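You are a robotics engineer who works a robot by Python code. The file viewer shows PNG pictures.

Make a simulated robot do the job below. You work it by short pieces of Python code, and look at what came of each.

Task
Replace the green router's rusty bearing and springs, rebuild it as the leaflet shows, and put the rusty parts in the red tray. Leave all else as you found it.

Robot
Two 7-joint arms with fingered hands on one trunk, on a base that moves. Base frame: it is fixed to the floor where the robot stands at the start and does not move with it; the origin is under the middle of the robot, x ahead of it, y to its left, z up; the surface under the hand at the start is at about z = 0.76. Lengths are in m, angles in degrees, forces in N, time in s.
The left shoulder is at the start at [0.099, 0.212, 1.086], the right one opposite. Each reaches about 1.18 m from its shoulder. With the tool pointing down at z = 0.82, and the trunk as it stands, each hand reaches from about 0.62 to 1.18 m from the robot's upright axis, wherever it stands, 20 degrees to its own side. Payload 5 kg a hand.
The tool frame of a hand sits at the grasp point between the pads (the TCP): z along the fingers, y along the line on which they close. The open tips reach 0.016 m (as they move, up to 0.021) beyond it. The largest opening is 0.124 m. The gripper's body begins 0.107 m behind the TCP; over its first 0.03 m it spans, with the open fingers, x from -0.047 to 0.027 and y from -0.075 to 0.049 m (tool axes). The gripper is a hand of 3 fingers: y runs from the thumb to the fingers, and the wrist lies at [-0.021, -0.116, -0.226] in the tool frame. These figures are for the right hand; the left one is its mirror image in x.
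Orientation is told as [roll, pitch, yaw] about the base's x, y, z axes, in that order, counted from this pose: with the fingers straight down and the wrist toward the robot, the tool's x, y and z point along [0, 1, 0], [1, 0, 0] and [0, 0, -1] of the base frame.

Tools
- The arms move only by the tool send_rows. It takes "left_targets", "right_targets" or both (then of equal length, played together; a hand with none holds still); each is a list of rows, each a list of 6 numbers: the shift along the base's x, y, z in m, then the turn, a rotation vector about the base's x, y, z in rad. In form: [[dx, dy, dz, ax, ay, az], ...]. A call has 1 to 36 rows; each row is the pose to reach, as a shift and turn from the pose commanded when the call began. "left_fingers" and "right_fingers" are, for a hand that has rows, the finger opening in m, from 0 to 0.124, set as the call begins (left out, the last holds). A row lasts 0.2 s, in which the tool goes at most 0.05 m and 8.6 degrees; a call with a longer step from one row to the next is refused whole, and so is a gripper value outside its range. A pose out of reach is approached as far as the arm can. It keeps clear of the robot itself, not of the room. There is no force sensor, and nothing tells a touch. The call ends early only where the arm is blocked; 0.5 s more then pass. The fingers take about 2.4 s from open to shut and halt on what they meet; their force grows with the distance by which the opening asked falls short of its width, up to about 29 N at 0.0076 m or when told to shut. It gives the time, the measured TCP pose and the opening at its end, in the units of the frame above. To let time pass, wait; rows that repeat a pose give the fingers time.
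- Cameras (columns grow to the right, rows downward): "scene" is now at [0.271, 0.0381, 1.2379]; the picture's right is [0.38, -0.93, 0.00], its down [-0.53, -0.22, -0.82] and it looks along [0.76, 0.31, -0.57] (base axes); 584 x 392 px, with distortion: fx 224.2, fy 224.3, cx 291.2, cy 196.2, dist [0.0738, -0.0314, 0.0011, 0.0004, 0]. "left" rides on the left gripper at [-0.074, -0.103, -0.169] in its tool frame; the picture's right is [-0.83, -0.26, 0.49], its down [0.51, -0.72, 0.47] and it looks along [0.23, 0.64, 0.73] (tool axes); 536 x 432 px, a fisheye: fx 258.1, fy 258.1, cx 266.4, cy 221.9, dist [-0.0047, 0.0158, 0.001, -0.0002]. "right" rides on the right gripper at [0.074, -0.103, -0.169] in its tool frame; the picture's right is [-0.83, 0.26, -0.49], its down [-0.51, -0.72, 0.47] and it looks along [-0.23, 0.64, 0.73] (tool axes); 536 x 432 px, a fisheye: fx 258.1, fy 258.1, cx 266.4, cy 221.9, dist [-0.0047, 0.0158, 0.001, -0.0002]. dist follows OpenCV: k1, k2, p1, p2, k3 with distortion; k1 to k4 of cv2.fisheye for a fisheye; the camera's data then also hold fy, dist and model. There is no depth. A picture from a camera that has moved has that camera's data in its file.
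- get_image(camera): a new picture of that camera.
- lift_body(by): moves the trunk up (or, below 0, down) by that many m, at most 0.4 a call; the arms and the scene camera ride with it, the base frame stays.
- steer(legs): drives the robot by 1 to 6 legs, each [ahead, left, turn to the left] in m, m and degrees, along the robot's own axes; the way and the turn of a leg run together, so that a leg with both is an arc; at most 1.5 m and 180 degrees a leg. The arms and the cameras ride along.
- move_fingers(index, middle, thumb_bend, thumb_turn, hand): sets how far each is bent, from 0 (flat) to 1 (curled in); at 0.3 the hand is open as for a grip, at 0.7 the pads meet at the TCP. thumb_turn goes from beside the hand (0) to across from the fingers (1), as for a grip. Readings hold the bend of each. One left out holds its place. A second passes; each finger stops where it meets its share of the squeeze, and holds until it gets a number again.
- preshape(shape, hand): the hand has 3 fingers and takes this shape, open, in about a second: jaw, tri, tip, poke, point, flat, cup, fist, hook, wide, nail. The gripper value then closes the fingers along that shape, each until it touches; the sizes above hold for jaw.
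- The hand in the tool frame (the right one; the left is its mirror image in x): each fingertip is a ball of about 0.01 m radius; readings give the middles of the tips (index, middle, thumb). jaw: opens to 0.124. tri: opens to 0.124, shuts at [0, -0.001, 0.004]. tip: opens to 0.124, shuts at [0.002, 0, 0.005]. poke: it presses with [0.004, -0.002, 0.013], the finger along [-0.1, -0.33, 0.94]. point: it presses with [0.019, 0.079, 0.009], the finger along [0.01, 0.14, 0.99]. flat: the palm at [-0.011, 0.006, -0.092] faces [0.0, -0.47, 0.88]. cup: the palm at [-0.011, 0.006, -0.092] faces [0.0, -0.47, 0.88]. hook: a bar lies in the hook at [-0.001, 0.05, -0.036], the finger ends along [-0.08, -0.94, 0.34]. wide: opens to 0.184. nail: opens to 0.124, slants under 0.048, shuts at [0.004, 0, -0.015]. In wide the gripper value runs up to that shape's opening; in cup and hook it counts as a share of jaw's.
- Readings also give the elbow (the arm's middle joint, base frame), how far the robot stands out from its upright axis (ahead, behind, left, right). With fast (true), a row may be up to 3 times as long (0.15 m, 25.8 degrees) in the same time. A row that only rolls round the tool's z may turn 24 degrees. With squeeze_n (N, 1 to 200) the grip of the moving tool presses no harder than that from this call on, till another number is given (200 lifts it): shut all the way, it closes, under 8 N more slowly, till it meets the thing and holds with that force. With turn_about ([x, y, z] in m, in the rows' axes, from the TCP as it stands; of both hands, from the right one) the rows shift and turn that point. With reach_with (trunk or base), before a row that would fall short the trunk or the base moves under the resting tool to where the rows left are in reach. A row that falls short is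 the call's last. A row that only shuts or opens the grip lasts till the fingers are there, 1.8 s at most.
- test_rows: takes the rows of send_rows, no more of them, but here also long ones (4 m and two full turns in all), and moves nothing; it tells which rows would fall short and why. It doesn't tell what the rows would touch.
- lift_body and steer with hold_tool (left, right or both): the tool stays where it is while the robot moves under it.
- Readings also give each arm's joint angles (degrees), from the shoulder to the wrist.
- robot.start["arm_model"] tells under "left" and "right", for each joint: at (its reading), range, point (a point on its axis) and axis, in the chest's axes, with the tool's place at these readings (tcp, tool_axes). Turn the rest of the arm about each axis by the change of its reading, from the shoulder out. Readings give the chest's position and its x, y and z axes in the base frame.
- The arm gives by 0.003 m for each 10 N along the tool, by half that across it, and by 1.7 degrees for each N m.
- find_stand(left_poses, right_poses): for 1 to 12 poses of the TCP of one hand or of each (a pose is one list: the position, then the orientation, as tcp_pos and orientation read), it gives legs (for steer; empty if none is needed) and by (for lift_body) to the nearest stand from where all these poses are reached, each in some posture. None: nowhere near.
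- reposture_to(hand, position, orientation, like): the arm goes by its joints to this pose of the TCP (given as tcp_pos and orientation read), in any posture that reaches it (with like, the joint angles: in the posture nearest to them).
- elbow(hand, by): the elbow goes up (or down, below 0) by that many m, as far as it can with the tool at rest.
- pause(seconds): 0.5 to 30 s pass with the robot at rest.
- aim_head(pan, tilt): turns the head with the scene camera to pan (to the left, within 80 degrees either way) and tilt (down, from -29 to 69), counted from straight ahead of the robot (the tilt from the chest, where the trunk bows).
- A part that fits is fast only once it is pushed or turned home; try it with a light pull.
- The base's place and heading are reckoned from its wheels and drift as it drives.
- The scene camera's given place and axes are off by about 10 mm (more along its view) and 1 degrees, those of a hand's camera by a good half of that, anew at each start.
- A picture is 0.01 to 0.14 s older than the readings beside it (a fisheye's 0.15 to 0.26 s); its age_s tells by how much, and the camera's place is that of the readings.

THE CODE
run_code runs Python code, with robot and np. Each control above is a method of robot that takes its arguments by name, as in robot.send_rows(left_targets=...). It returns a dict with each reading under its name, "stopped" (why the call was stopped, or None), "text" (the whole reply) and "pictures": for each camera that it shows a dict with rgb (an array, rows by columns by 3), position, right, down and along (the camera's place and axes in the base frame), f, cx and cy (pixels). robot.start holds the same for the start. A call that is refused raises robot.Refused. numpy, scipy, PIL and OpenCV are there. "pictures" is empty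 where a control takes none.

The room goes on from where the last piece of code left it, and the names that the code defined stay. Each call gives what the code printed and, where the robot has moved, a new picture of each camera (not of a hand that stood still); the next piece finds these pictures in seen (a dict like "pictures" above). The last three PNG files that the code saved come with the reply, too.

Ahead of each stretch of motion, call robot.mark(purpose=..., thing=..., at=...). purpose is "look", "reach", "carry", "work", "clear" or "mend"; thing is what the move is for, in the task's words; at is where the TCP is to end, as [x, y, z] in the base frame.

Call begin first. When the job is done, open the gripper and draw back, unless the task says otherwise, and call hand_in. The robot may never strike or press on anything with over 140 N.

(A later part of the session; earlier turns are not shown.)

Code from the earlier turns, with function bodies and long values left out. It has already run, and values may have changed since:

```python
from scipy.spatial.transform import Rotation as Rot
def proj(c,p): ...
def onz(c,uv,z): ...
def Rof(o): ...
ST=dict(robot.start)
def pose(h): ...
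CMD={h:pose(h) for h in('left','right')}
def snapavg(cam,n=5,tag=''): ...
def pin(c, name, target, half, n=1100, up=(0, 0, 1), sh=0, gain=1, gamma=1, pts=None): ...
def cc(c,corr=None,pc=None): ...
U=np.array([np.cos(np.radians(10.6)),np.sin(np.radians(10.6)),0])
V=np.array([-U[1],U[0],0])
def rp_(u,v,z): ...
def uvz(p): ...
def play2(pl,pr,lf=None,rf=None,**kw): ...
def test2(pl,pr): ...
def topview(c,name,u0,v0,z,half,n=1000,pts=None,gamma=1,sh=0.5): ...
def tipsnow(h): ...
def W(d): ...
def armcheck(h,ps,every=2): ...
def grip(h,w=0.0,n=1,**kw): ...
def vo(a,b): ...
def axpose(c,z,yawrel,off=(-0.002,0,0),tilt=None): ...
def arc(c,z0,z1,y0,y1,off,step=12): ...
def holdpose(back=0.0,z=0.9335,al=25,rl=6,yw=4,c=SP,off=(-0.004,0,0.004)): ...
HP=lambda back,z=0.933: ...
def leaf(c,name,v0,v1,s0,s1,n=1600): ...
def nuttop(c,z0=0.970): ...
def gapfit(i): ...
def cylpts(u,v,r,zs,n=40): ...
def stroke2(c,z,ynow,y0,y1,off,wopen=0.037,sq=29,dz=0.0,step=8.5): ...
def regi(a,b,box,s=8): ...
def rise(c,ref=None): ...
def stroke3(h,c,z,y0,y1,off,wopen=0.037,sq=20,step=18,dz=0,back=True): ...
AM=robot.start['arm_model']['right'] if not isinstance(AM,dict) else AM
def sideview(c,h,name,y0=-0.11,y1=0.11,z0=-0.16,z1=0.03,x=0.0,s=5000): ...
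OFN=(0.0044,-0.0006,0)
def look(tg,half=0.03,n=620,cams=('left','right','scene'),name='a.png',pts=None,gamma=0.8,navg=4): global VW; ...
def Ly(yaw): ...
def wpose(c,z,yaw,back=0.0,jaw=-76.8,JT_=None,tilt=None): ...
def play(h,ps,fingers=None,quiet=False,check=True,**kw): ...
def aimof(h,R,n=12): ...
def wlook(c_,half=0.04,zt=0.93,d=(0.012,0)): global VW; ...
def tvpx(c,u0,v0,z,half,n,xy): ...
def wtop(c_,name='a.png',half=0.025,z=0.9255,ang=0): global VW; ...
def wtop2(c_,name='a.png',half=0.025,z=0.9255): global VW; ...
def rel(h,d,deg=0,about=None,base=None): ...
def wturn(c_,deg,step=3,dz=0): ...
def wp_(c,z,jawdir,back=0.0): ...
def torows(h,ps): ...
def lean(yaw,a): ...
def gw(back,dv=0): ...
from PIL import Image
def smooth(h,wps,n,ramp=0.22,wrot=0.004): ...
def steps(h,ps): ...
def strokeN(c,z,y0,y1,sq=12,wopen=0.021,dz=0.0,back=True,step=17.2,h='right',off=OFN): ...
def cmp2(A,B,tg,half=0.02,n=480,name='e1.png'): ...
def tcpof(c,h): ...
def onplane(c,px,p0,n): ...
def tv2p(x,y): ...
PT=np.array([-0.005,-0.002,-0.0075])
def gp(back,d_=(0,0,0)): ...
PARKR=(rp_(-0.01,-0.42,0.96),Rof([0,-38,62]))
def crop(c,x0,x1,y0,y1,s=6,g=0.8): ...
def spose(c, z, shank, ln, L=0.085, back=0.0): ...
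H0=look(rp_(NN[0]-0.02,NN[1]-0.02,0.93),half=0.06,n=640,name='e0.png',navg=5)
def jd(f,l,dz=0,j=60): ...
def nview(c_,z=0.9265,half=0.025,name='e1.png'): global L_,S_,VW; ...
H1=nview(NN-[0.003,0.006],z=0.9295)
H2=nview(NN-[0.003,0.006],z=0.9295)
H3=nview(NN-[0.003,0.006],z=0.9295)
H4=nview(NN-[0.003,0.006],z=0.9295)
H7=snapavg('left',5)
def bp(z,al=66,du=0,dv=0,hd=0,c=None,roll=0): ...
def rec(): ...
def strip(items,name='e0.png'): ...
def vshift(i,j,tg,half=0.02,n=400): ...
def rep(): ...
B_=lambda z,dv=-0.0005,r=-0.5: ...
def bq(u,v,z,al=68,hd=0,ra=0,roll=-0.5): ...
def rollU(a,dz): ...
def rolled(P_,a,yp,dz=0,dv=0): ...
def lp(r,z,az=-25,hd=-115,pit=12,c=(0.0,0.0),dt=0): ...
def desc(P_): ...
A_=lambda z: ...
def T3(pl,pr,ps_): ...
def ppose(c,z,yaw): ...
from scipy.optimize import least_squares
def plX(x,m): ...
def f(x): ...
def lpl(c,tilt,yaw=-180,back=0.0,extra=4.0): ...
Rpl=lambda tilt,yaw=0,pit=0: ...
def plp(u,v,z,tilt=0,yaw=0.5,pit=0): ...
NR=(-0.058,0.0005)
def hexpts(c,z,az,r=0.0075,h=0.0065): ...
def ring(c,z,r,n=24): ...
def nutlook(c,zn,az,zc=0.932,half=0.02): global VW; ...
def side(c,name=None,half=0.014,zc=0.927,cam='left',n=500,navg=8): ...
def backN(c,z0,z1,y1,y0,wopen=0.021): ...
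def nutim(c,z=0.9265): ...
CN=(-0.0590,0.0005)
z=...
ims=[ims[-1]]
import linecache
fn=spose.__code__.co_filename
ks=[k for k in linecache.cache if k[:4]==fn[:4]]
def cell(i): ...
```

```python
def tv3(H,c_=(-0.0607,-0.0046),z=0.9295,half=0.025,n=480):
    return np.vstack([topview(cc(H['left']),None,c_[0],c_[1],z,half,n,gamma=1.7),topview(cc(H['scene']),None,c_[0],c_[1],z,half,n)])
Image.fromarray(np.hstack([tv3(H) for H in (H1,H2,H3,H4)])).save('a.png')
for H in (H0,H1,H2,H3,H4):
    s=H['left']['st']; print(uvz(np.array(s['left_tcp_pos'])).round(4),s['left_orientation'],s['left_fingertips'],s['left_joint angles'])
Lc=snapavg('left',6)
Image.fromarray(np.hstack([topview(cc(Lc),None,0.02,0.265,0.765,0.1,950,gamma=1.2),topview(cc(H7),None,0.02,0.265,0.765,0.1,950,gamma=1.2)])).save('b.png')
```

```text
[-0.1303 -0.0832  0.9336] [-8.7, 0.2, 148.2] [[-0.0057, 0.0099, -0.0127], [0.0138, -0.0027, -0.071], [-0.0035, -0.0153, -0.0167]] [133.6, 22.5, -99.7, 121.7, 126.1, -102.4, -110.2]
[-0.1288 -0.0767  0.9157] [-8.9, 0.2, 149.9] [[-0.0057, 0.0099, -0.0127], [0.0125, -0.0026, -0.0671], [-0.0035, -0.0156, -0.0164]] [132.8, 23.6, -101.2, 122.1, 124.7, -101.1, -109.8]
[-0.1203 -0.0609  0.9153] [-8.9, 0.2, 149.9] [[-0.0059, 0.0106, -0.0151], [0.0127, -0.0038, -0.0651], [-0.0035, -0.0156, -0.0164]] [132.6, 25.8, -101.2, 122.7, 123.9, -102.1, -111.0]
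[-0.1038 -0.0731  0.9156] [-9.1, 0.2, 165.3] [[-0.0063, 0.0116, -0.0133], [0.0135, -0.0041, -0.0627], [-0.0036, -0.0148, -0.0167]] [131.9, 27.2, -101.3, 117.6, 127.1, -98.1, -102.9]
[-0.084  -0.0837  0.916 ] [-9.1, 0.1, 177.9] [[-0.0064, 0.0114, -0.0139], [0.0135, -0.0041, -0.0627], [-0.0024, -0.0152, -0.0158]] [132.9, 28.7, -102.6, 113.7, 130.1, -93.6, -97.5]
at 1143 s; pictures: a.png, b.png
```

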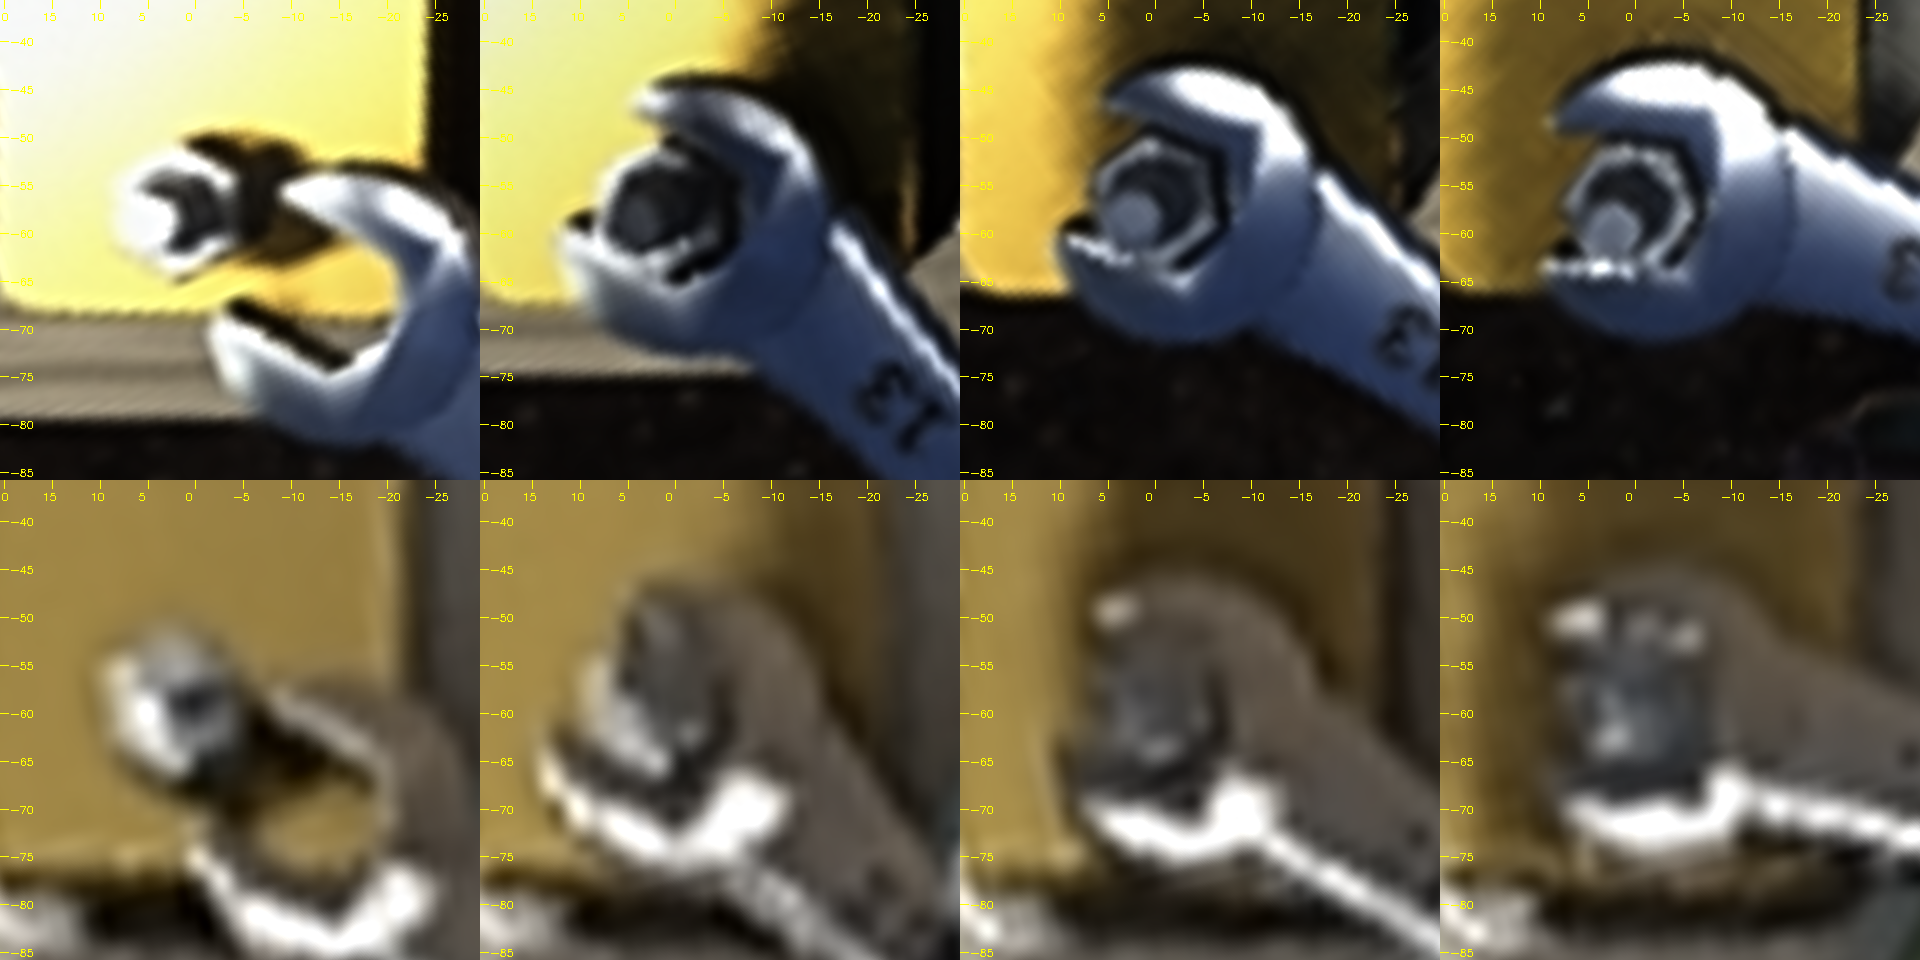

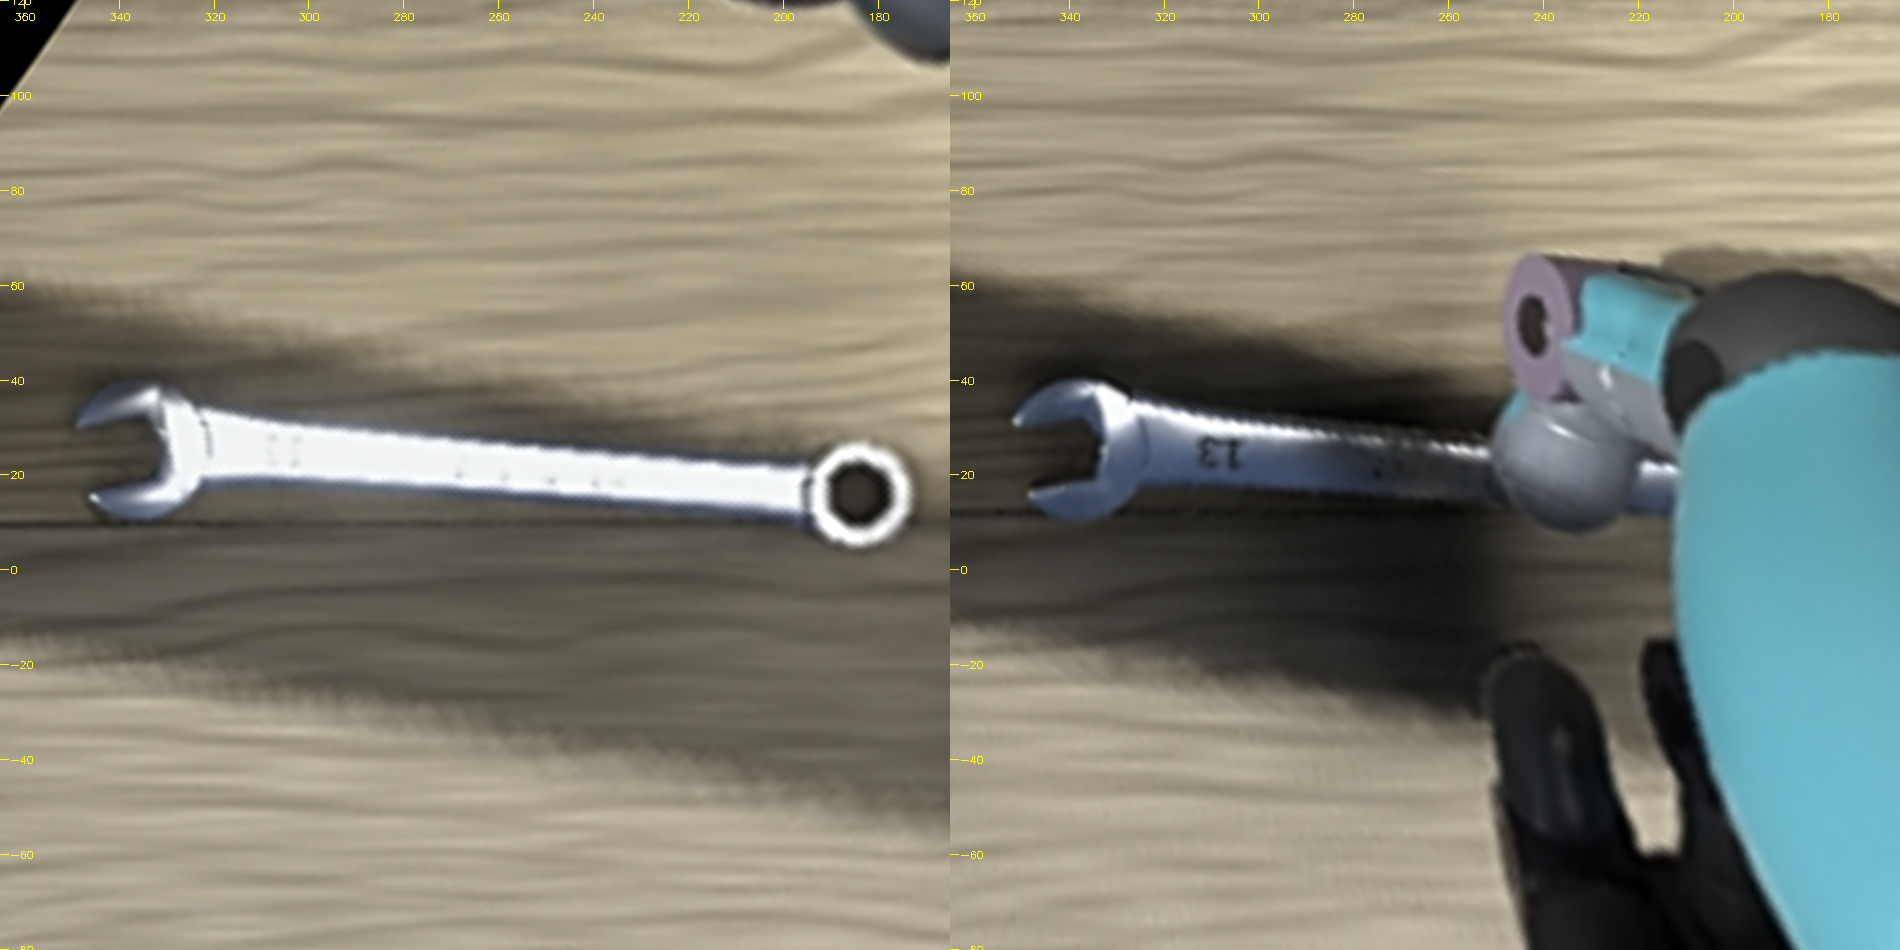

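```python
SPIN=rp_(0.0212,0.254,0.7645); RS=Ly(-184)
def sg(dz,d=(0,0)): return SPIN+W(np.array([d[0],d[1],dz]))-RS@PT,RS
pl=smooth('left',[(rp_(0.06,0.225,0.835),Ly(-145)),sg(0.035),sg(0.012)],17,ramp=0.25,wrot=0.003)
pr=smooth('right',[axpose(CN,0.94,148,OFN),axpose((-0.072,-0.03),0.972,132,OFN),axpose((-0.075,-0.13),0.985,110,OFN),(rp_(-0.05,-0.28,0.975),Rof([0,-16,88])),PARKR],21,ramp=0.22,wrot=0.003)
print(steps('left',pl),steps('right',pr)); armcheck('left',pl,8); armcheck('right',pr,5)
robot.mark(purpose='reach',thing='spanner',at=list(map(float,sg(0)[0])))
if test2(pl,pr):
    play2(pl,pr,lf=0.024)
    Lc=snapavg('left',5)
    line=np.array([SPIN+t*(np.cos(np.radians(86))*U+np.sin(np.radians(86))*V) for t in np.arange(-0.07,0.09,0.005)])
    Image.fromarray(np.hstack([topview(cc(Lc),None,0.02,0.29,0.765,0.07,950,gamma=1.0,pts=line),pin(cc(Lc),None,SPIN,0.04,950,gamma=0.7,pts=np.vstack([line,tipsnow('left')]))])).save('a.png')
    print([uvz(q).round(4) for q in tipsnow('left')],desc(CMD['left']))
```

```text
(np.float64(0.012), np.float64(6.4)) (np.float64(0.029), np.float64(8.4))
[115.  75. -91. 106. 122. -69. -73.] 0.0 elb [-0.22  0.57  1.14] wr [0.14 0.31 1.09] tcp [0.08 0.21 0.86]
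[ 114.   69.  -93.  102.  120.  -93. -109.] 0.0 elb [-0.17  0.54  1.13] wr [0.17 0.27 1.06] tcp [0.05 0.23 0.83]
[ 111.   66.  -97.  106.  108. -101. -133.] 0.0 elb [-0.16  0.53  1.11] wr [0.13 0.22 0.99] tcp [0.02 0.25 0.77]
[114.  17. -83. 104. 119. -85. -73.] 0.0 elb [-0.09 -0.45  1.1 ] wr [ 0.05 -0.04  1.14] tcp [-0.06  0.    0.92]
[118.  32. -80. 116. 119. -75. -52.] 0.0 elb [-0.15 -0.56  1.14] wr [ 0.01 -0.15  1.21] tcp [-0.07 -0.06  0.98]
[114.  57. -76. 123. 119. -63. -44.] 0.0 elb [-0.32 -0.69  1.13] wr [-0.04 -0.35  1.19] tcp [-0.06 -0.2   0.98]
[103.  78. -73. 122. 132. -42. -56.] 0.0 elb [-0.49 -0.74  1.13] wr [-0.1  -0.53  1.12] tcp [-0.04 -0.34  0.97]
[ 93.  86. -72. 118. 158. -30. -82.] 0.0 elb [-0.56 -0.74  1.14] wr [-0.14 -0.61  1.07] tcp [-0.01 -0.42  0.96]
21 every row is in reach
left fingertips at the last pose, as now bent (base frame): [[0.504, 0.39, 0.784], [0.535, 0.376, 0.826], [0.555, 0.395, 0.785]]
right fingertips at the last pose, as now bent (base frame): [[0.624, -0.265, 0.985], [0.618, -0.313, 1.004], [0.61, -0.296, 0.96]]
left [0.5294, 0.388, 0.7686] [0.0, 0.0, -173.3] w 0.024 q [111.0, 66.3, -96.9, 106.3, 107.7, -100.3, -133.1] elb [0.3053, 0.6342, 1.1136] t 1147.6  
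right [0.6261, -0.2739, 0.96] [0.1, -38.1, 62.2] w 0.0213 q [90.3, 86.0, -69.3, 117.6, 158.5, -30.5, -82.0] elb [0.1515, -0.6856, 1.1413] t 1147.6  
[array([-0.0032,  0.2549,  0.7828]), array([0.0216, 0.2355, 0.8252]), array([0.0419, 0.2497, 0.7841])] (array([0.0189, 0.2492, 0.769 ]), array([   0. ,    0. , -173.4]), 'yaw_rel -184.0')
at 1148 s; pictures: scene, right, left, a.png
```

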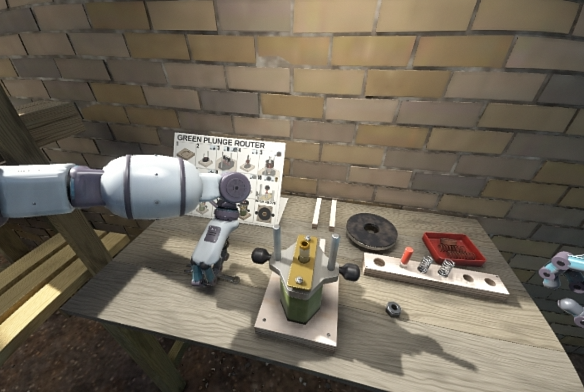

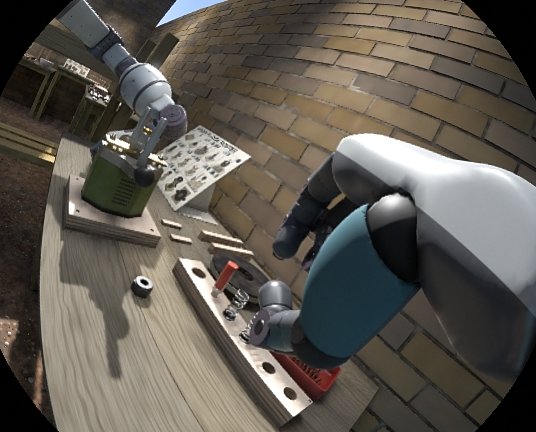

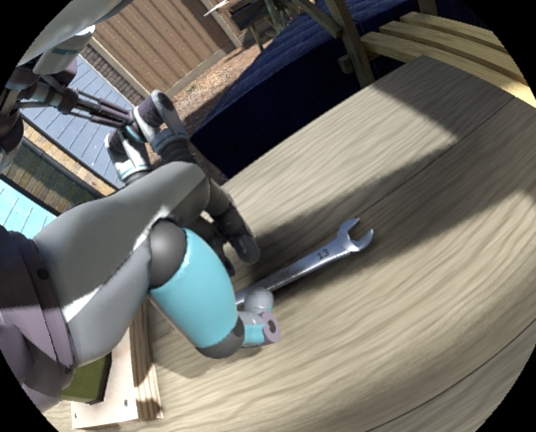

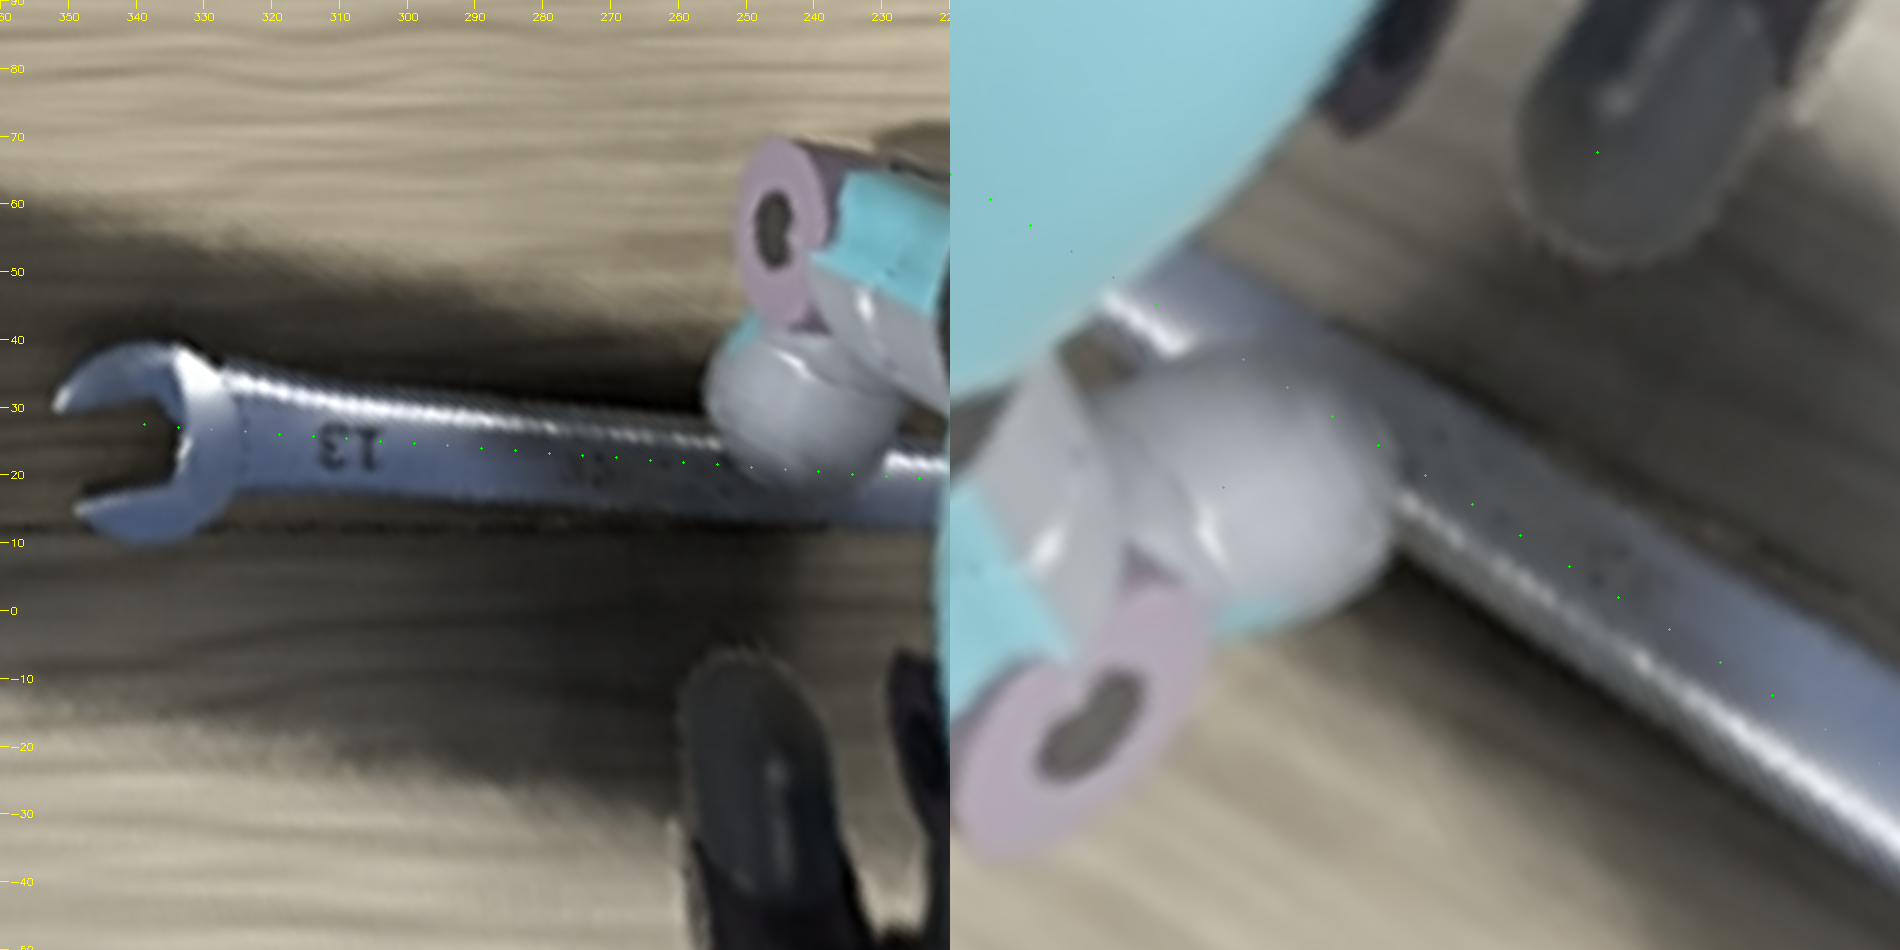

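```python
play('left',[sg(0.006),sg(0.001),sg(-0.0003)],quiet=True)
print(((pose('left')[0]-CMD['left'][0])*1000).round(1))
grip('left',0,n=1,squeeze_n=6)
S1=snapavg('left',3)
robot.mark(purpose='carry',thing='spanner',at=list(map(float,spose(NR,0.925,69,-5)[0])))
play('left',[sg(0.001),sg(0.005),sg(0.012),sg(0.020),sg(0.027)],fingers=0,squeeze_n=10)
print(ST['left_fingertips'])
S2=snapavg('left',4); S2s=snapavg('scene',4)
Image.fromarray(np.hstack([crop(c,225,385,200,345,4) for c in (S1,S2,H0['left'])])).save('e1.png')
pin(cc(S2s),'a.png',SPIN+[0,0,0.025],0.11,900,sh=0.8,gamma=0.8);
```

```text
[-0.4  0.  -0.1]
left [0.5293, 0.3888, 0.7568] [0.0, 0.0, -173.3] w 0.0056 q [110.0, 65.9, -97.1, 105.8, 107.0, -99.4, -133.4] elb [0.3064, 0.632, 1.1112] t 1150.4  
[[-0.0062, 0.0108, -0.0138], [0.0131, -0.0058, -0.064], [-0.0025, -0.0164, -0.0164]] give [-0.4 -0.1  0.1]
left [0.5298, 0.3885, 0.7838] [0.1, 0.1, -173.3] w 0.0035 q [111.3, 66.8, -95.4, 106.9, 108.4, -101.8, -132.4] elb [0.3023, 0.6374, 1.1189] t 1151.8  
[[-0.0057, 0.0106, -0.0125], [0.0128, -0.0021, -0.0712], [-0.0044, -0.0157, -0.0159]]
at 1152 s; pictures: scene, left, e1.png, a.png
```

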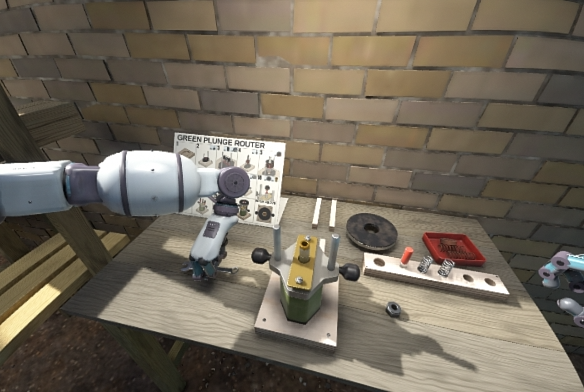

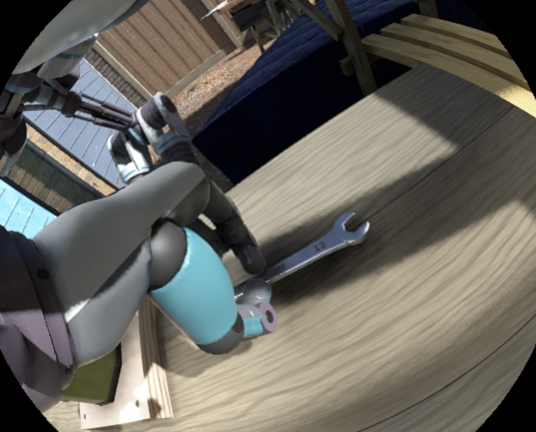

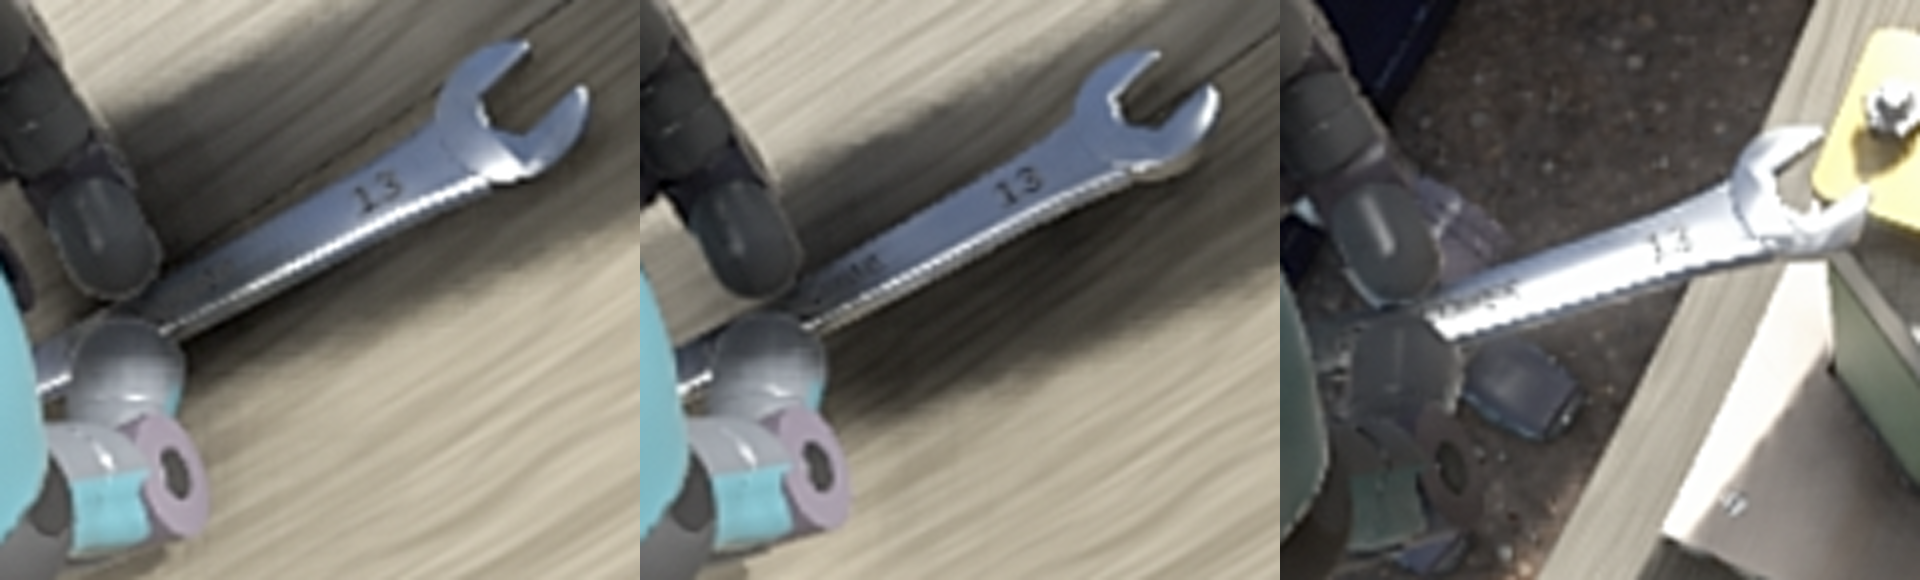

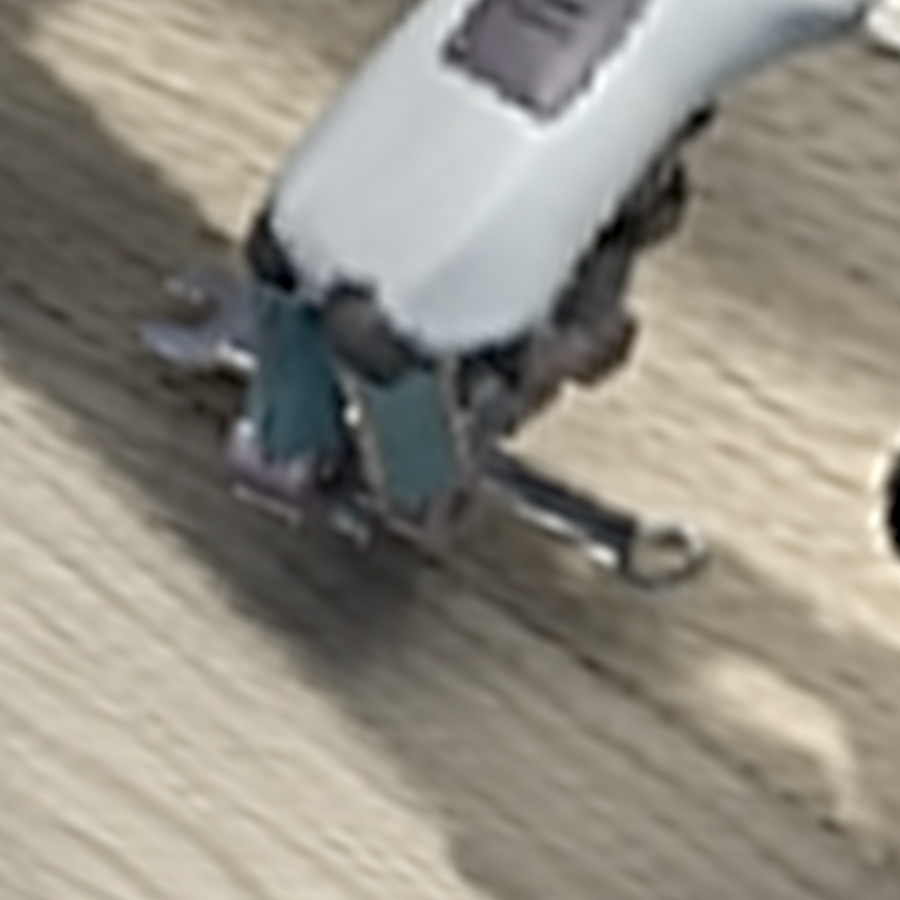

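```python
S2=snapavg('left',8); S2r=snapavg('right',6)
Image.fromarray(np.hstack([crop(c,295,380,205,270,11) for c in (S1,S2)])).save('e1.png')
Image.fromarray(np.hstack([crop(c,225,300,250,315,12,0.6) for c in (S1,S2)])).save('e0.png')
print(ST['left_fingertips'],ST['clock'])
```

```text
[[-0.0057, 0.0106, -0.0125], [0.0128, -0.0021, -0.0712], [-0.0044, -0.0157, -0.0159]] 1151.8
at 1152 s; pictures: e1.png, e0.png
```

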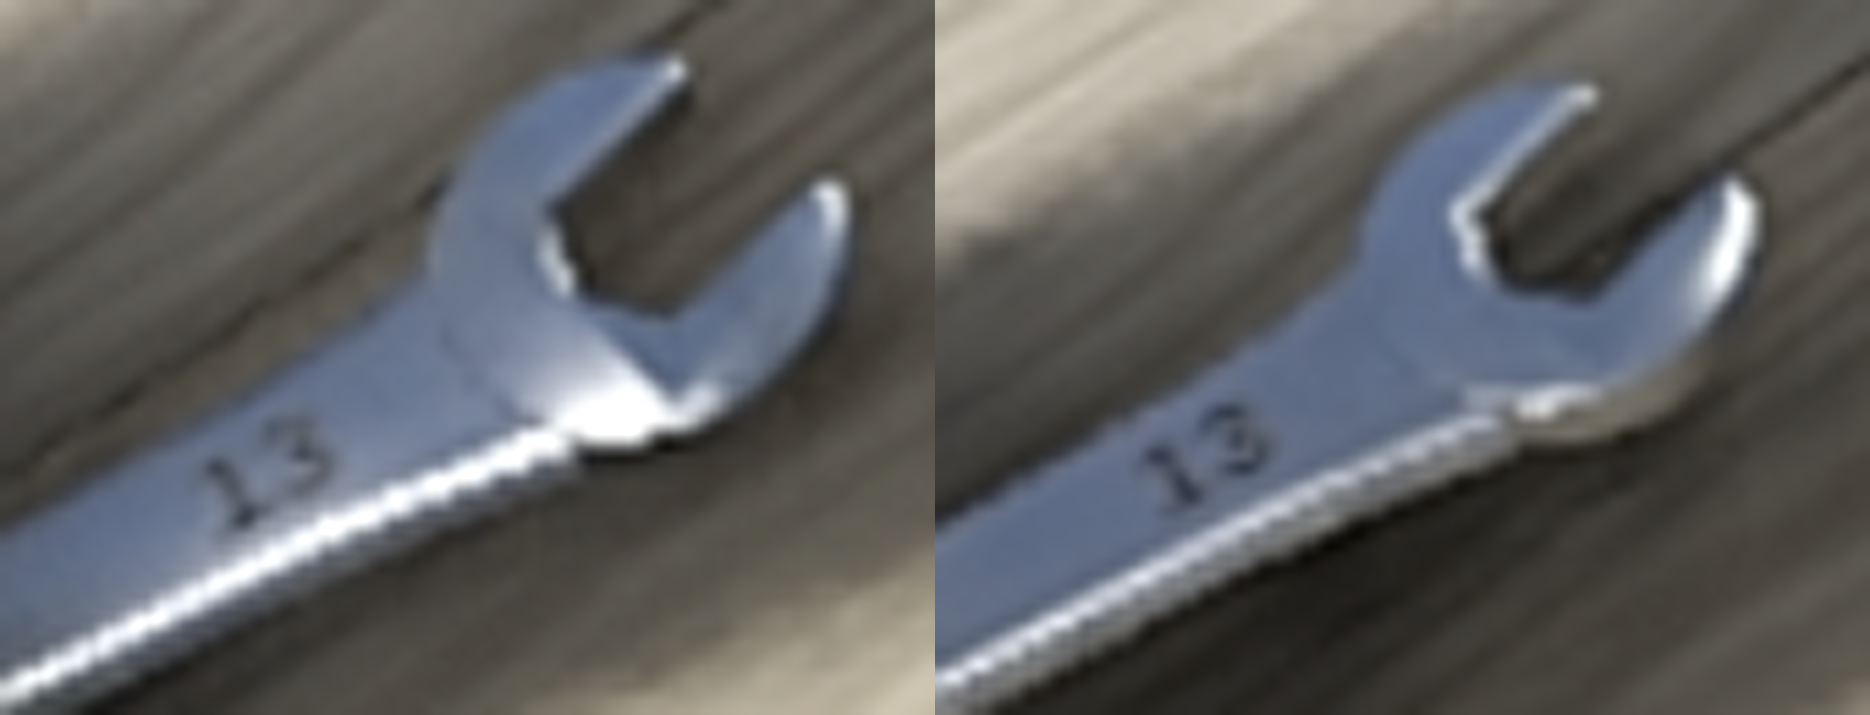

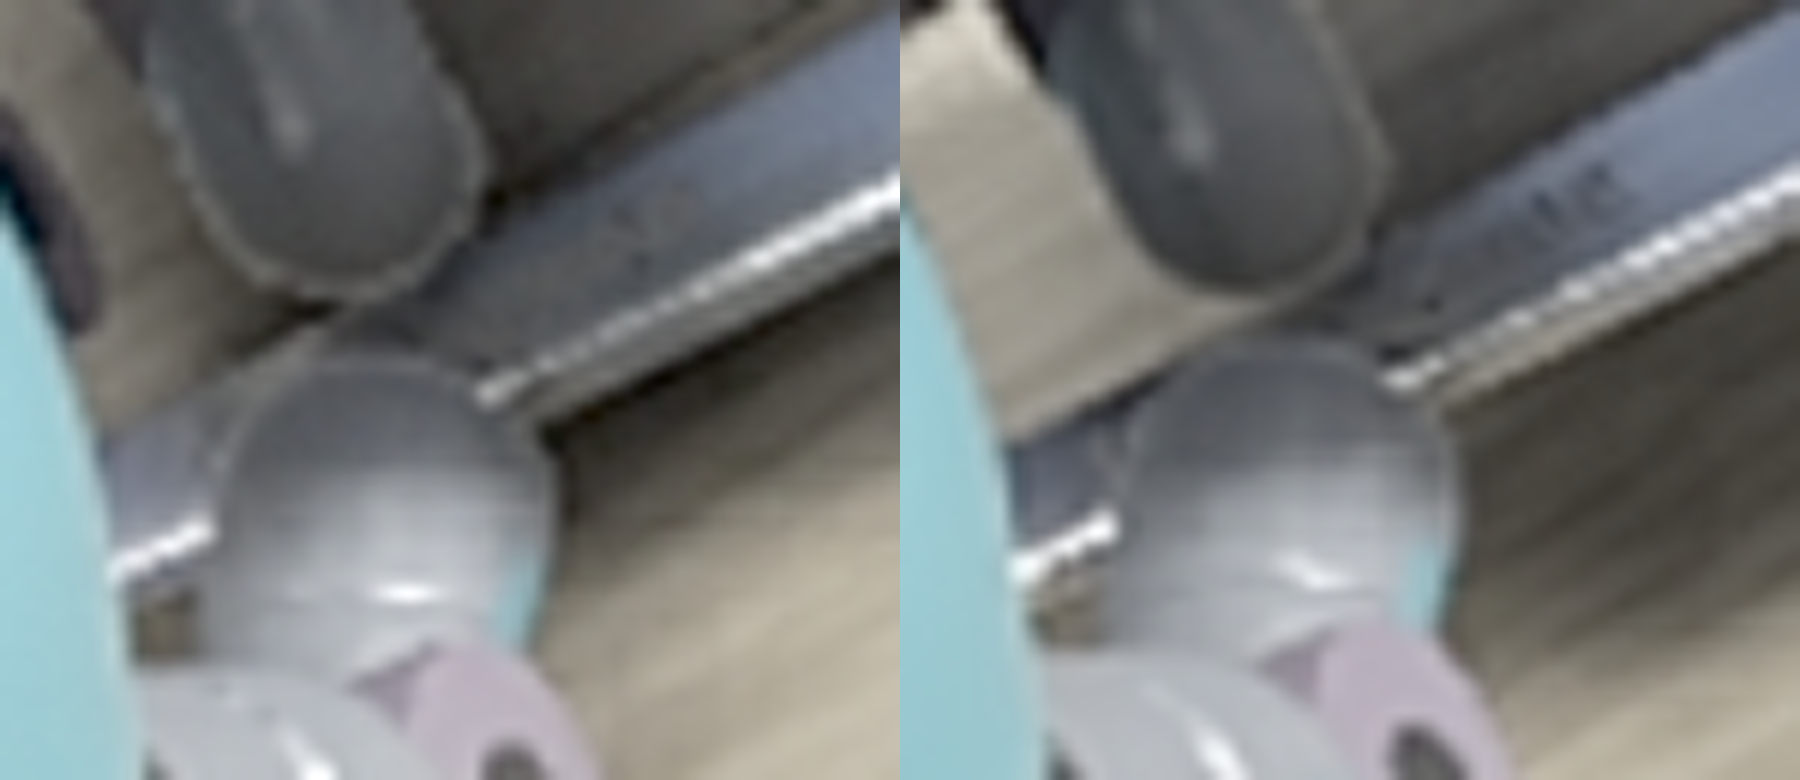

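```python
def tcpof(c,h): s=c['st']; return np.array(s[h+'_tcp_pos'],float),Rof(s[h+'_orientation'])
cp=lambda x,y: np.array([295+(x+0.5)/11-0.5,205+(y+0.5)/11-0.5])
f1=[(680,68),(828,186),(545,207),(672,320),(428,268),(222,488),(302,452),(560,425),(600,305)]
f2=[(1588,95),(1733,180),(1458,207),(1592,300),(1362,258),(1165,470),(1243,440),(1490,412),(1510,292)]
zs=[0.7665,0.7665,0.7665,0.7665,0.7658,0.7658,0.7658,0.7658,0.7665]
c1,c2=cc(S1),cc(S2); p1,R1=tcpof(S1,'left'); p2,R2=tcpof(S2,'left')
X=np.array([R1.T@(onz(c1,cp(*f),z)-p1) for f,z in zip(f1,zs)]); print((X*1000).round(1))
obs=np.array([cp(f[0]-935,f[1]) for f in f2])
def res(x):
    Y=(X-PT)@Rot.from_rotvec(x[:3]).as_matrix().T+PT+x[3:]
    return np.r_[(proj(c2,p2+Y@R2.T)-obs).ravel(),x[3:]*1000*0.3]
s=least_squares(res,np.zeros(6),x_scale=[.1]*3+[.001]*3); print(np.degrees(s.x[:3]).round(1),(s.x[3:]*1000).round(1),np.abs(s.fun).max().round(2))
SPX=X
```

```text
[[ -97.6    9.3   -9.7]
 [-101.7   -5.    -9.7]
 [ -84.4    5.1   -9.7]
 [ -87.9   -7.7   -9.7]
 [ -75.2    6.1   -9. ]
 [ -55.5   -1.    -9. ]
 [ -61.6   -1.7   -9. ]
 [ -78.    -9.9   -9. ]
 [ -84.3   -3.9   -9.7]]
[ 3.   6.9 -4.6] [-0.3  1.4  0.1] 1.13
at 1152 s; pictures: none, as the robot has not moved
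```

```python
XS=s.x.copy()
JC0=np.array([-0.0898,-0.0004,-0.0069]); JD0=np.array([-0.969,0.248,0])
def inhand(x): Q=Rot.from_rotvec(x[:3]).as_matrix(); return Q@(JC0-PT)+PT+x[3:],Q@JD0
def jpose(c,zj,jawdir,ln,back=0.0,x=None):
    jc,jdv=inhand(XS if x is None else x)
    R=lean(0,ln); d=R@jdv; az=np.degrees(np.arctan2(d@V,d@U)); R=lean(jawdir-az,ln)
    a=np.radians(jawdir); return rp_(c[0]-back*np.cos(a),c[1]-back*np.sin(a),zj)-R@jc,R
print(inhand(XS), np.array(AM['left']['range']))
LN=-6
hov=jpose(NR,0.936,82,LN,0.022); print(desc(hov))
ps=smooth('left',[(rp_(-0.02,0.225,0.87),lean(-184,-4)),(rp_(-0.078,0.13,0.968),lean(-186,LN)),(rp_(-0.088,0.0,0.98),lean(-190,LN)),(rp_(-0.092,-0.09,0.97),lean(-200,LN)),hov],28,ramp=0.25)
print(steps('left',ps))
chk=ps+[jpose(NR,0.923,a,LN) for a in (82,75,68,61,54,47,42)]
armcheck('left',chk,4); print(robot.test_rows(left_targets=torows('left',chk))['text'][:300])
jc,_=inhand(XS)
for p,R in ps[::3]: print('head',uvz(p+R@jc).round(3),'ring',uvz(p+R@[0.072,0,-0.016]).round(3))
```

```text
(array([-0.089 ,  0.0076,  0.0037]), array([-0.9379,  0.3222,  0.1301])) [[ -66.  170.]
 [ -23.  147.]
 [-147.  147.]
 [   2.  144.]
 [-164.  164.]
 [-115.  115.]
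 [-172.  172.]]
(array([-0.0943, -0.104 ,  0.9304]), array([ -6. ,   0. , 163.8]), 'yaw_rel 153.2')
(np.float64(0.027), np.float64(2.6))
[ 111.   67.  -95.  107.  108. -102. -132.] 0.0 elb [-0.16  0.53  1.12] wr [0.13 0.22 1.01] tcp [0.02 0.25 0.79]
[ 115.   68.  -94.  112.  111. -105. -126.] 0.0 elb [-0.17  0.54  1.13] wr [0.11 0.2  1.06] tcp [-0.    0.24  0.83]
[ 120.   67.  -92.  120.  118. -109. -115.] 0.0 elb [-0.16  0.53  1.15] wr [0.07 0.16 1.13] tcp [-0.04  0.21  0.9 ]
[ 125.   61.  -89.  125.  126. -108. -103.] 0.0 elb [-0.12  0.5   1.17] wr [0.04 0.09 1.19] tcp [-0.08  0.14  0.96]
[ 126.   50.  -89.  123.  129. -105.  -97.] 0.0 elb [-0.06  0.43  1.18] wr [ 0.02 -0.01  1.2 ] tcp [-0.09  0.06  0.98]
[ 126.   36.  -89.  118.  130. -103.  -95.] 0.0 elb [-0.    0.33  1.19] wr [ 0.01 -0.12  1.2 ] tcp [-0.09 -0.04  0.98]
[ 124.   27.  -90.  114.  126. -104. -100.] 0.0 elb [0.02 0.25 1.17] wr [-0.01 -0.19  1.17] tcp [-0.09 -0.1   0.95]
[ 121.   28.  -92.  115.  122. -104. -103.] 0.0 elb [0.02 0.27 1.15] wr [-0.01 -0.17  1.14] tcp [-0.09 -0.08  0.92]
[ 122.   26.  -93.  125.  117. -113. -118.] 0.0 elb [0.02 0.25 1.16] wr [-0.1  -0.18  1.14] tcp [-0.13 -0.06  0.92]
[ 123.   26.  -94.  130.  114. -115. -125.] 0.0 elb [0.02 0.25 1.16] wr [-0.13 -0.17  1.14] tcp [-0.14 -0.04  0.92]
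every row is in reach
left fingertips at the last pose, as now bent (base frame): [[0.428, 0.086, 0.931], [0.414, 0.061, 0.987], [0.441, 0.062, 0.934]]
head [0.017 0.338 0.782] ring [0.013 0.177 0.801]
head [0.005 0.334 0.812] ring [0.001 0.172 0.828]
head [-0.02   0.316  0.87 ] ring [-0.024  0.153  0.879]
head [-0.049  0.281  0.927] ring [-0.055  0.119  0.933]
head [-0.074  0.23   0.97 ] ring [-0.083  0.068  0.973]
head [-0.079  0.168  0.981] ring [-0.094  0.006  0.984]
head [-0.08   0.096  0.986] ring [-0.1   -0.065  0.988]
head [-0.072  0.019  0.981] ring [-0.112 -0.138  0.984]
head [-0.064 -0.016  0.956] ring [-0.124 -0.167  0.959]
head [-0.061 -0.021  0.936] ring [-0.127 -0.169  0.939]
at 1152 s; pictures: scene
```

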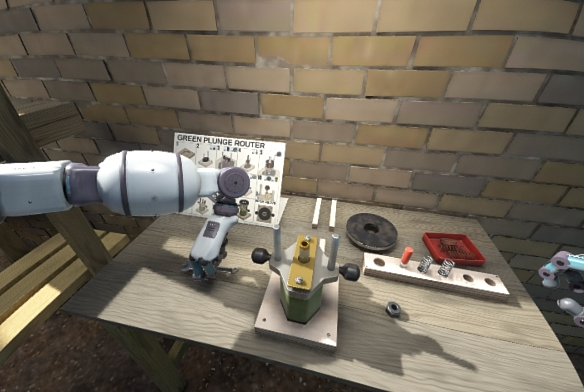

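```python
ps=smooth('left',[(rp_(-0.03,0.24,0.88),lean(-184,-4)),(rp_(-0.083,0.135,0.97),lean(-186,LN)),(rp_(-0.09,0.0,0.982),lean(-190,LN)),(rp_(-0.093,-0.09,0.972),lean(-200,LN)),hov],26,ramp=0.25)
print(steps('left',ps))
play('left',ps); print(ST['left_fingertips'])
K0={k:snapavg(k,6) for k in ('left','scene','right')}
L_,S_=cc(K0['left']),cc(K0['scene']); tg=rp_(NR[0]-0.002,NR[1]-0.014,0.93)
Image.fromarray(np.hstack([pin(L_,None,tg,0.032,950,sh=0.8,gamma=1.4),pin(S_,None,tg,0.032,950,sh=0.8,gamma=1.0)])).save('e1.png')
Image.fromarray(np.hstack([crop(c,295,380,205,270,11) for c in (S2,K0['left'])])).save('e0.png')
```

```text
(np.float64(0.03), np.float64(2.8))
left [0.4829, 0.0209, 0.9307] [-5.8, -0.3, 163.8] w 0.0039 q [125.1, 25.4, -95.1, 113.6, 125.1, -101.7, -104.0] elb [0.5335, 0.3849, 1.1863] t 1157.5  
[[-0.0073, 0.0111, -0.0146], [0.0128, -0.0021, -0.0712], [-0.0044, -0.0157, -0.0159]]
at 1157 s; pictures: scene, left, e1.png, e0.png
```

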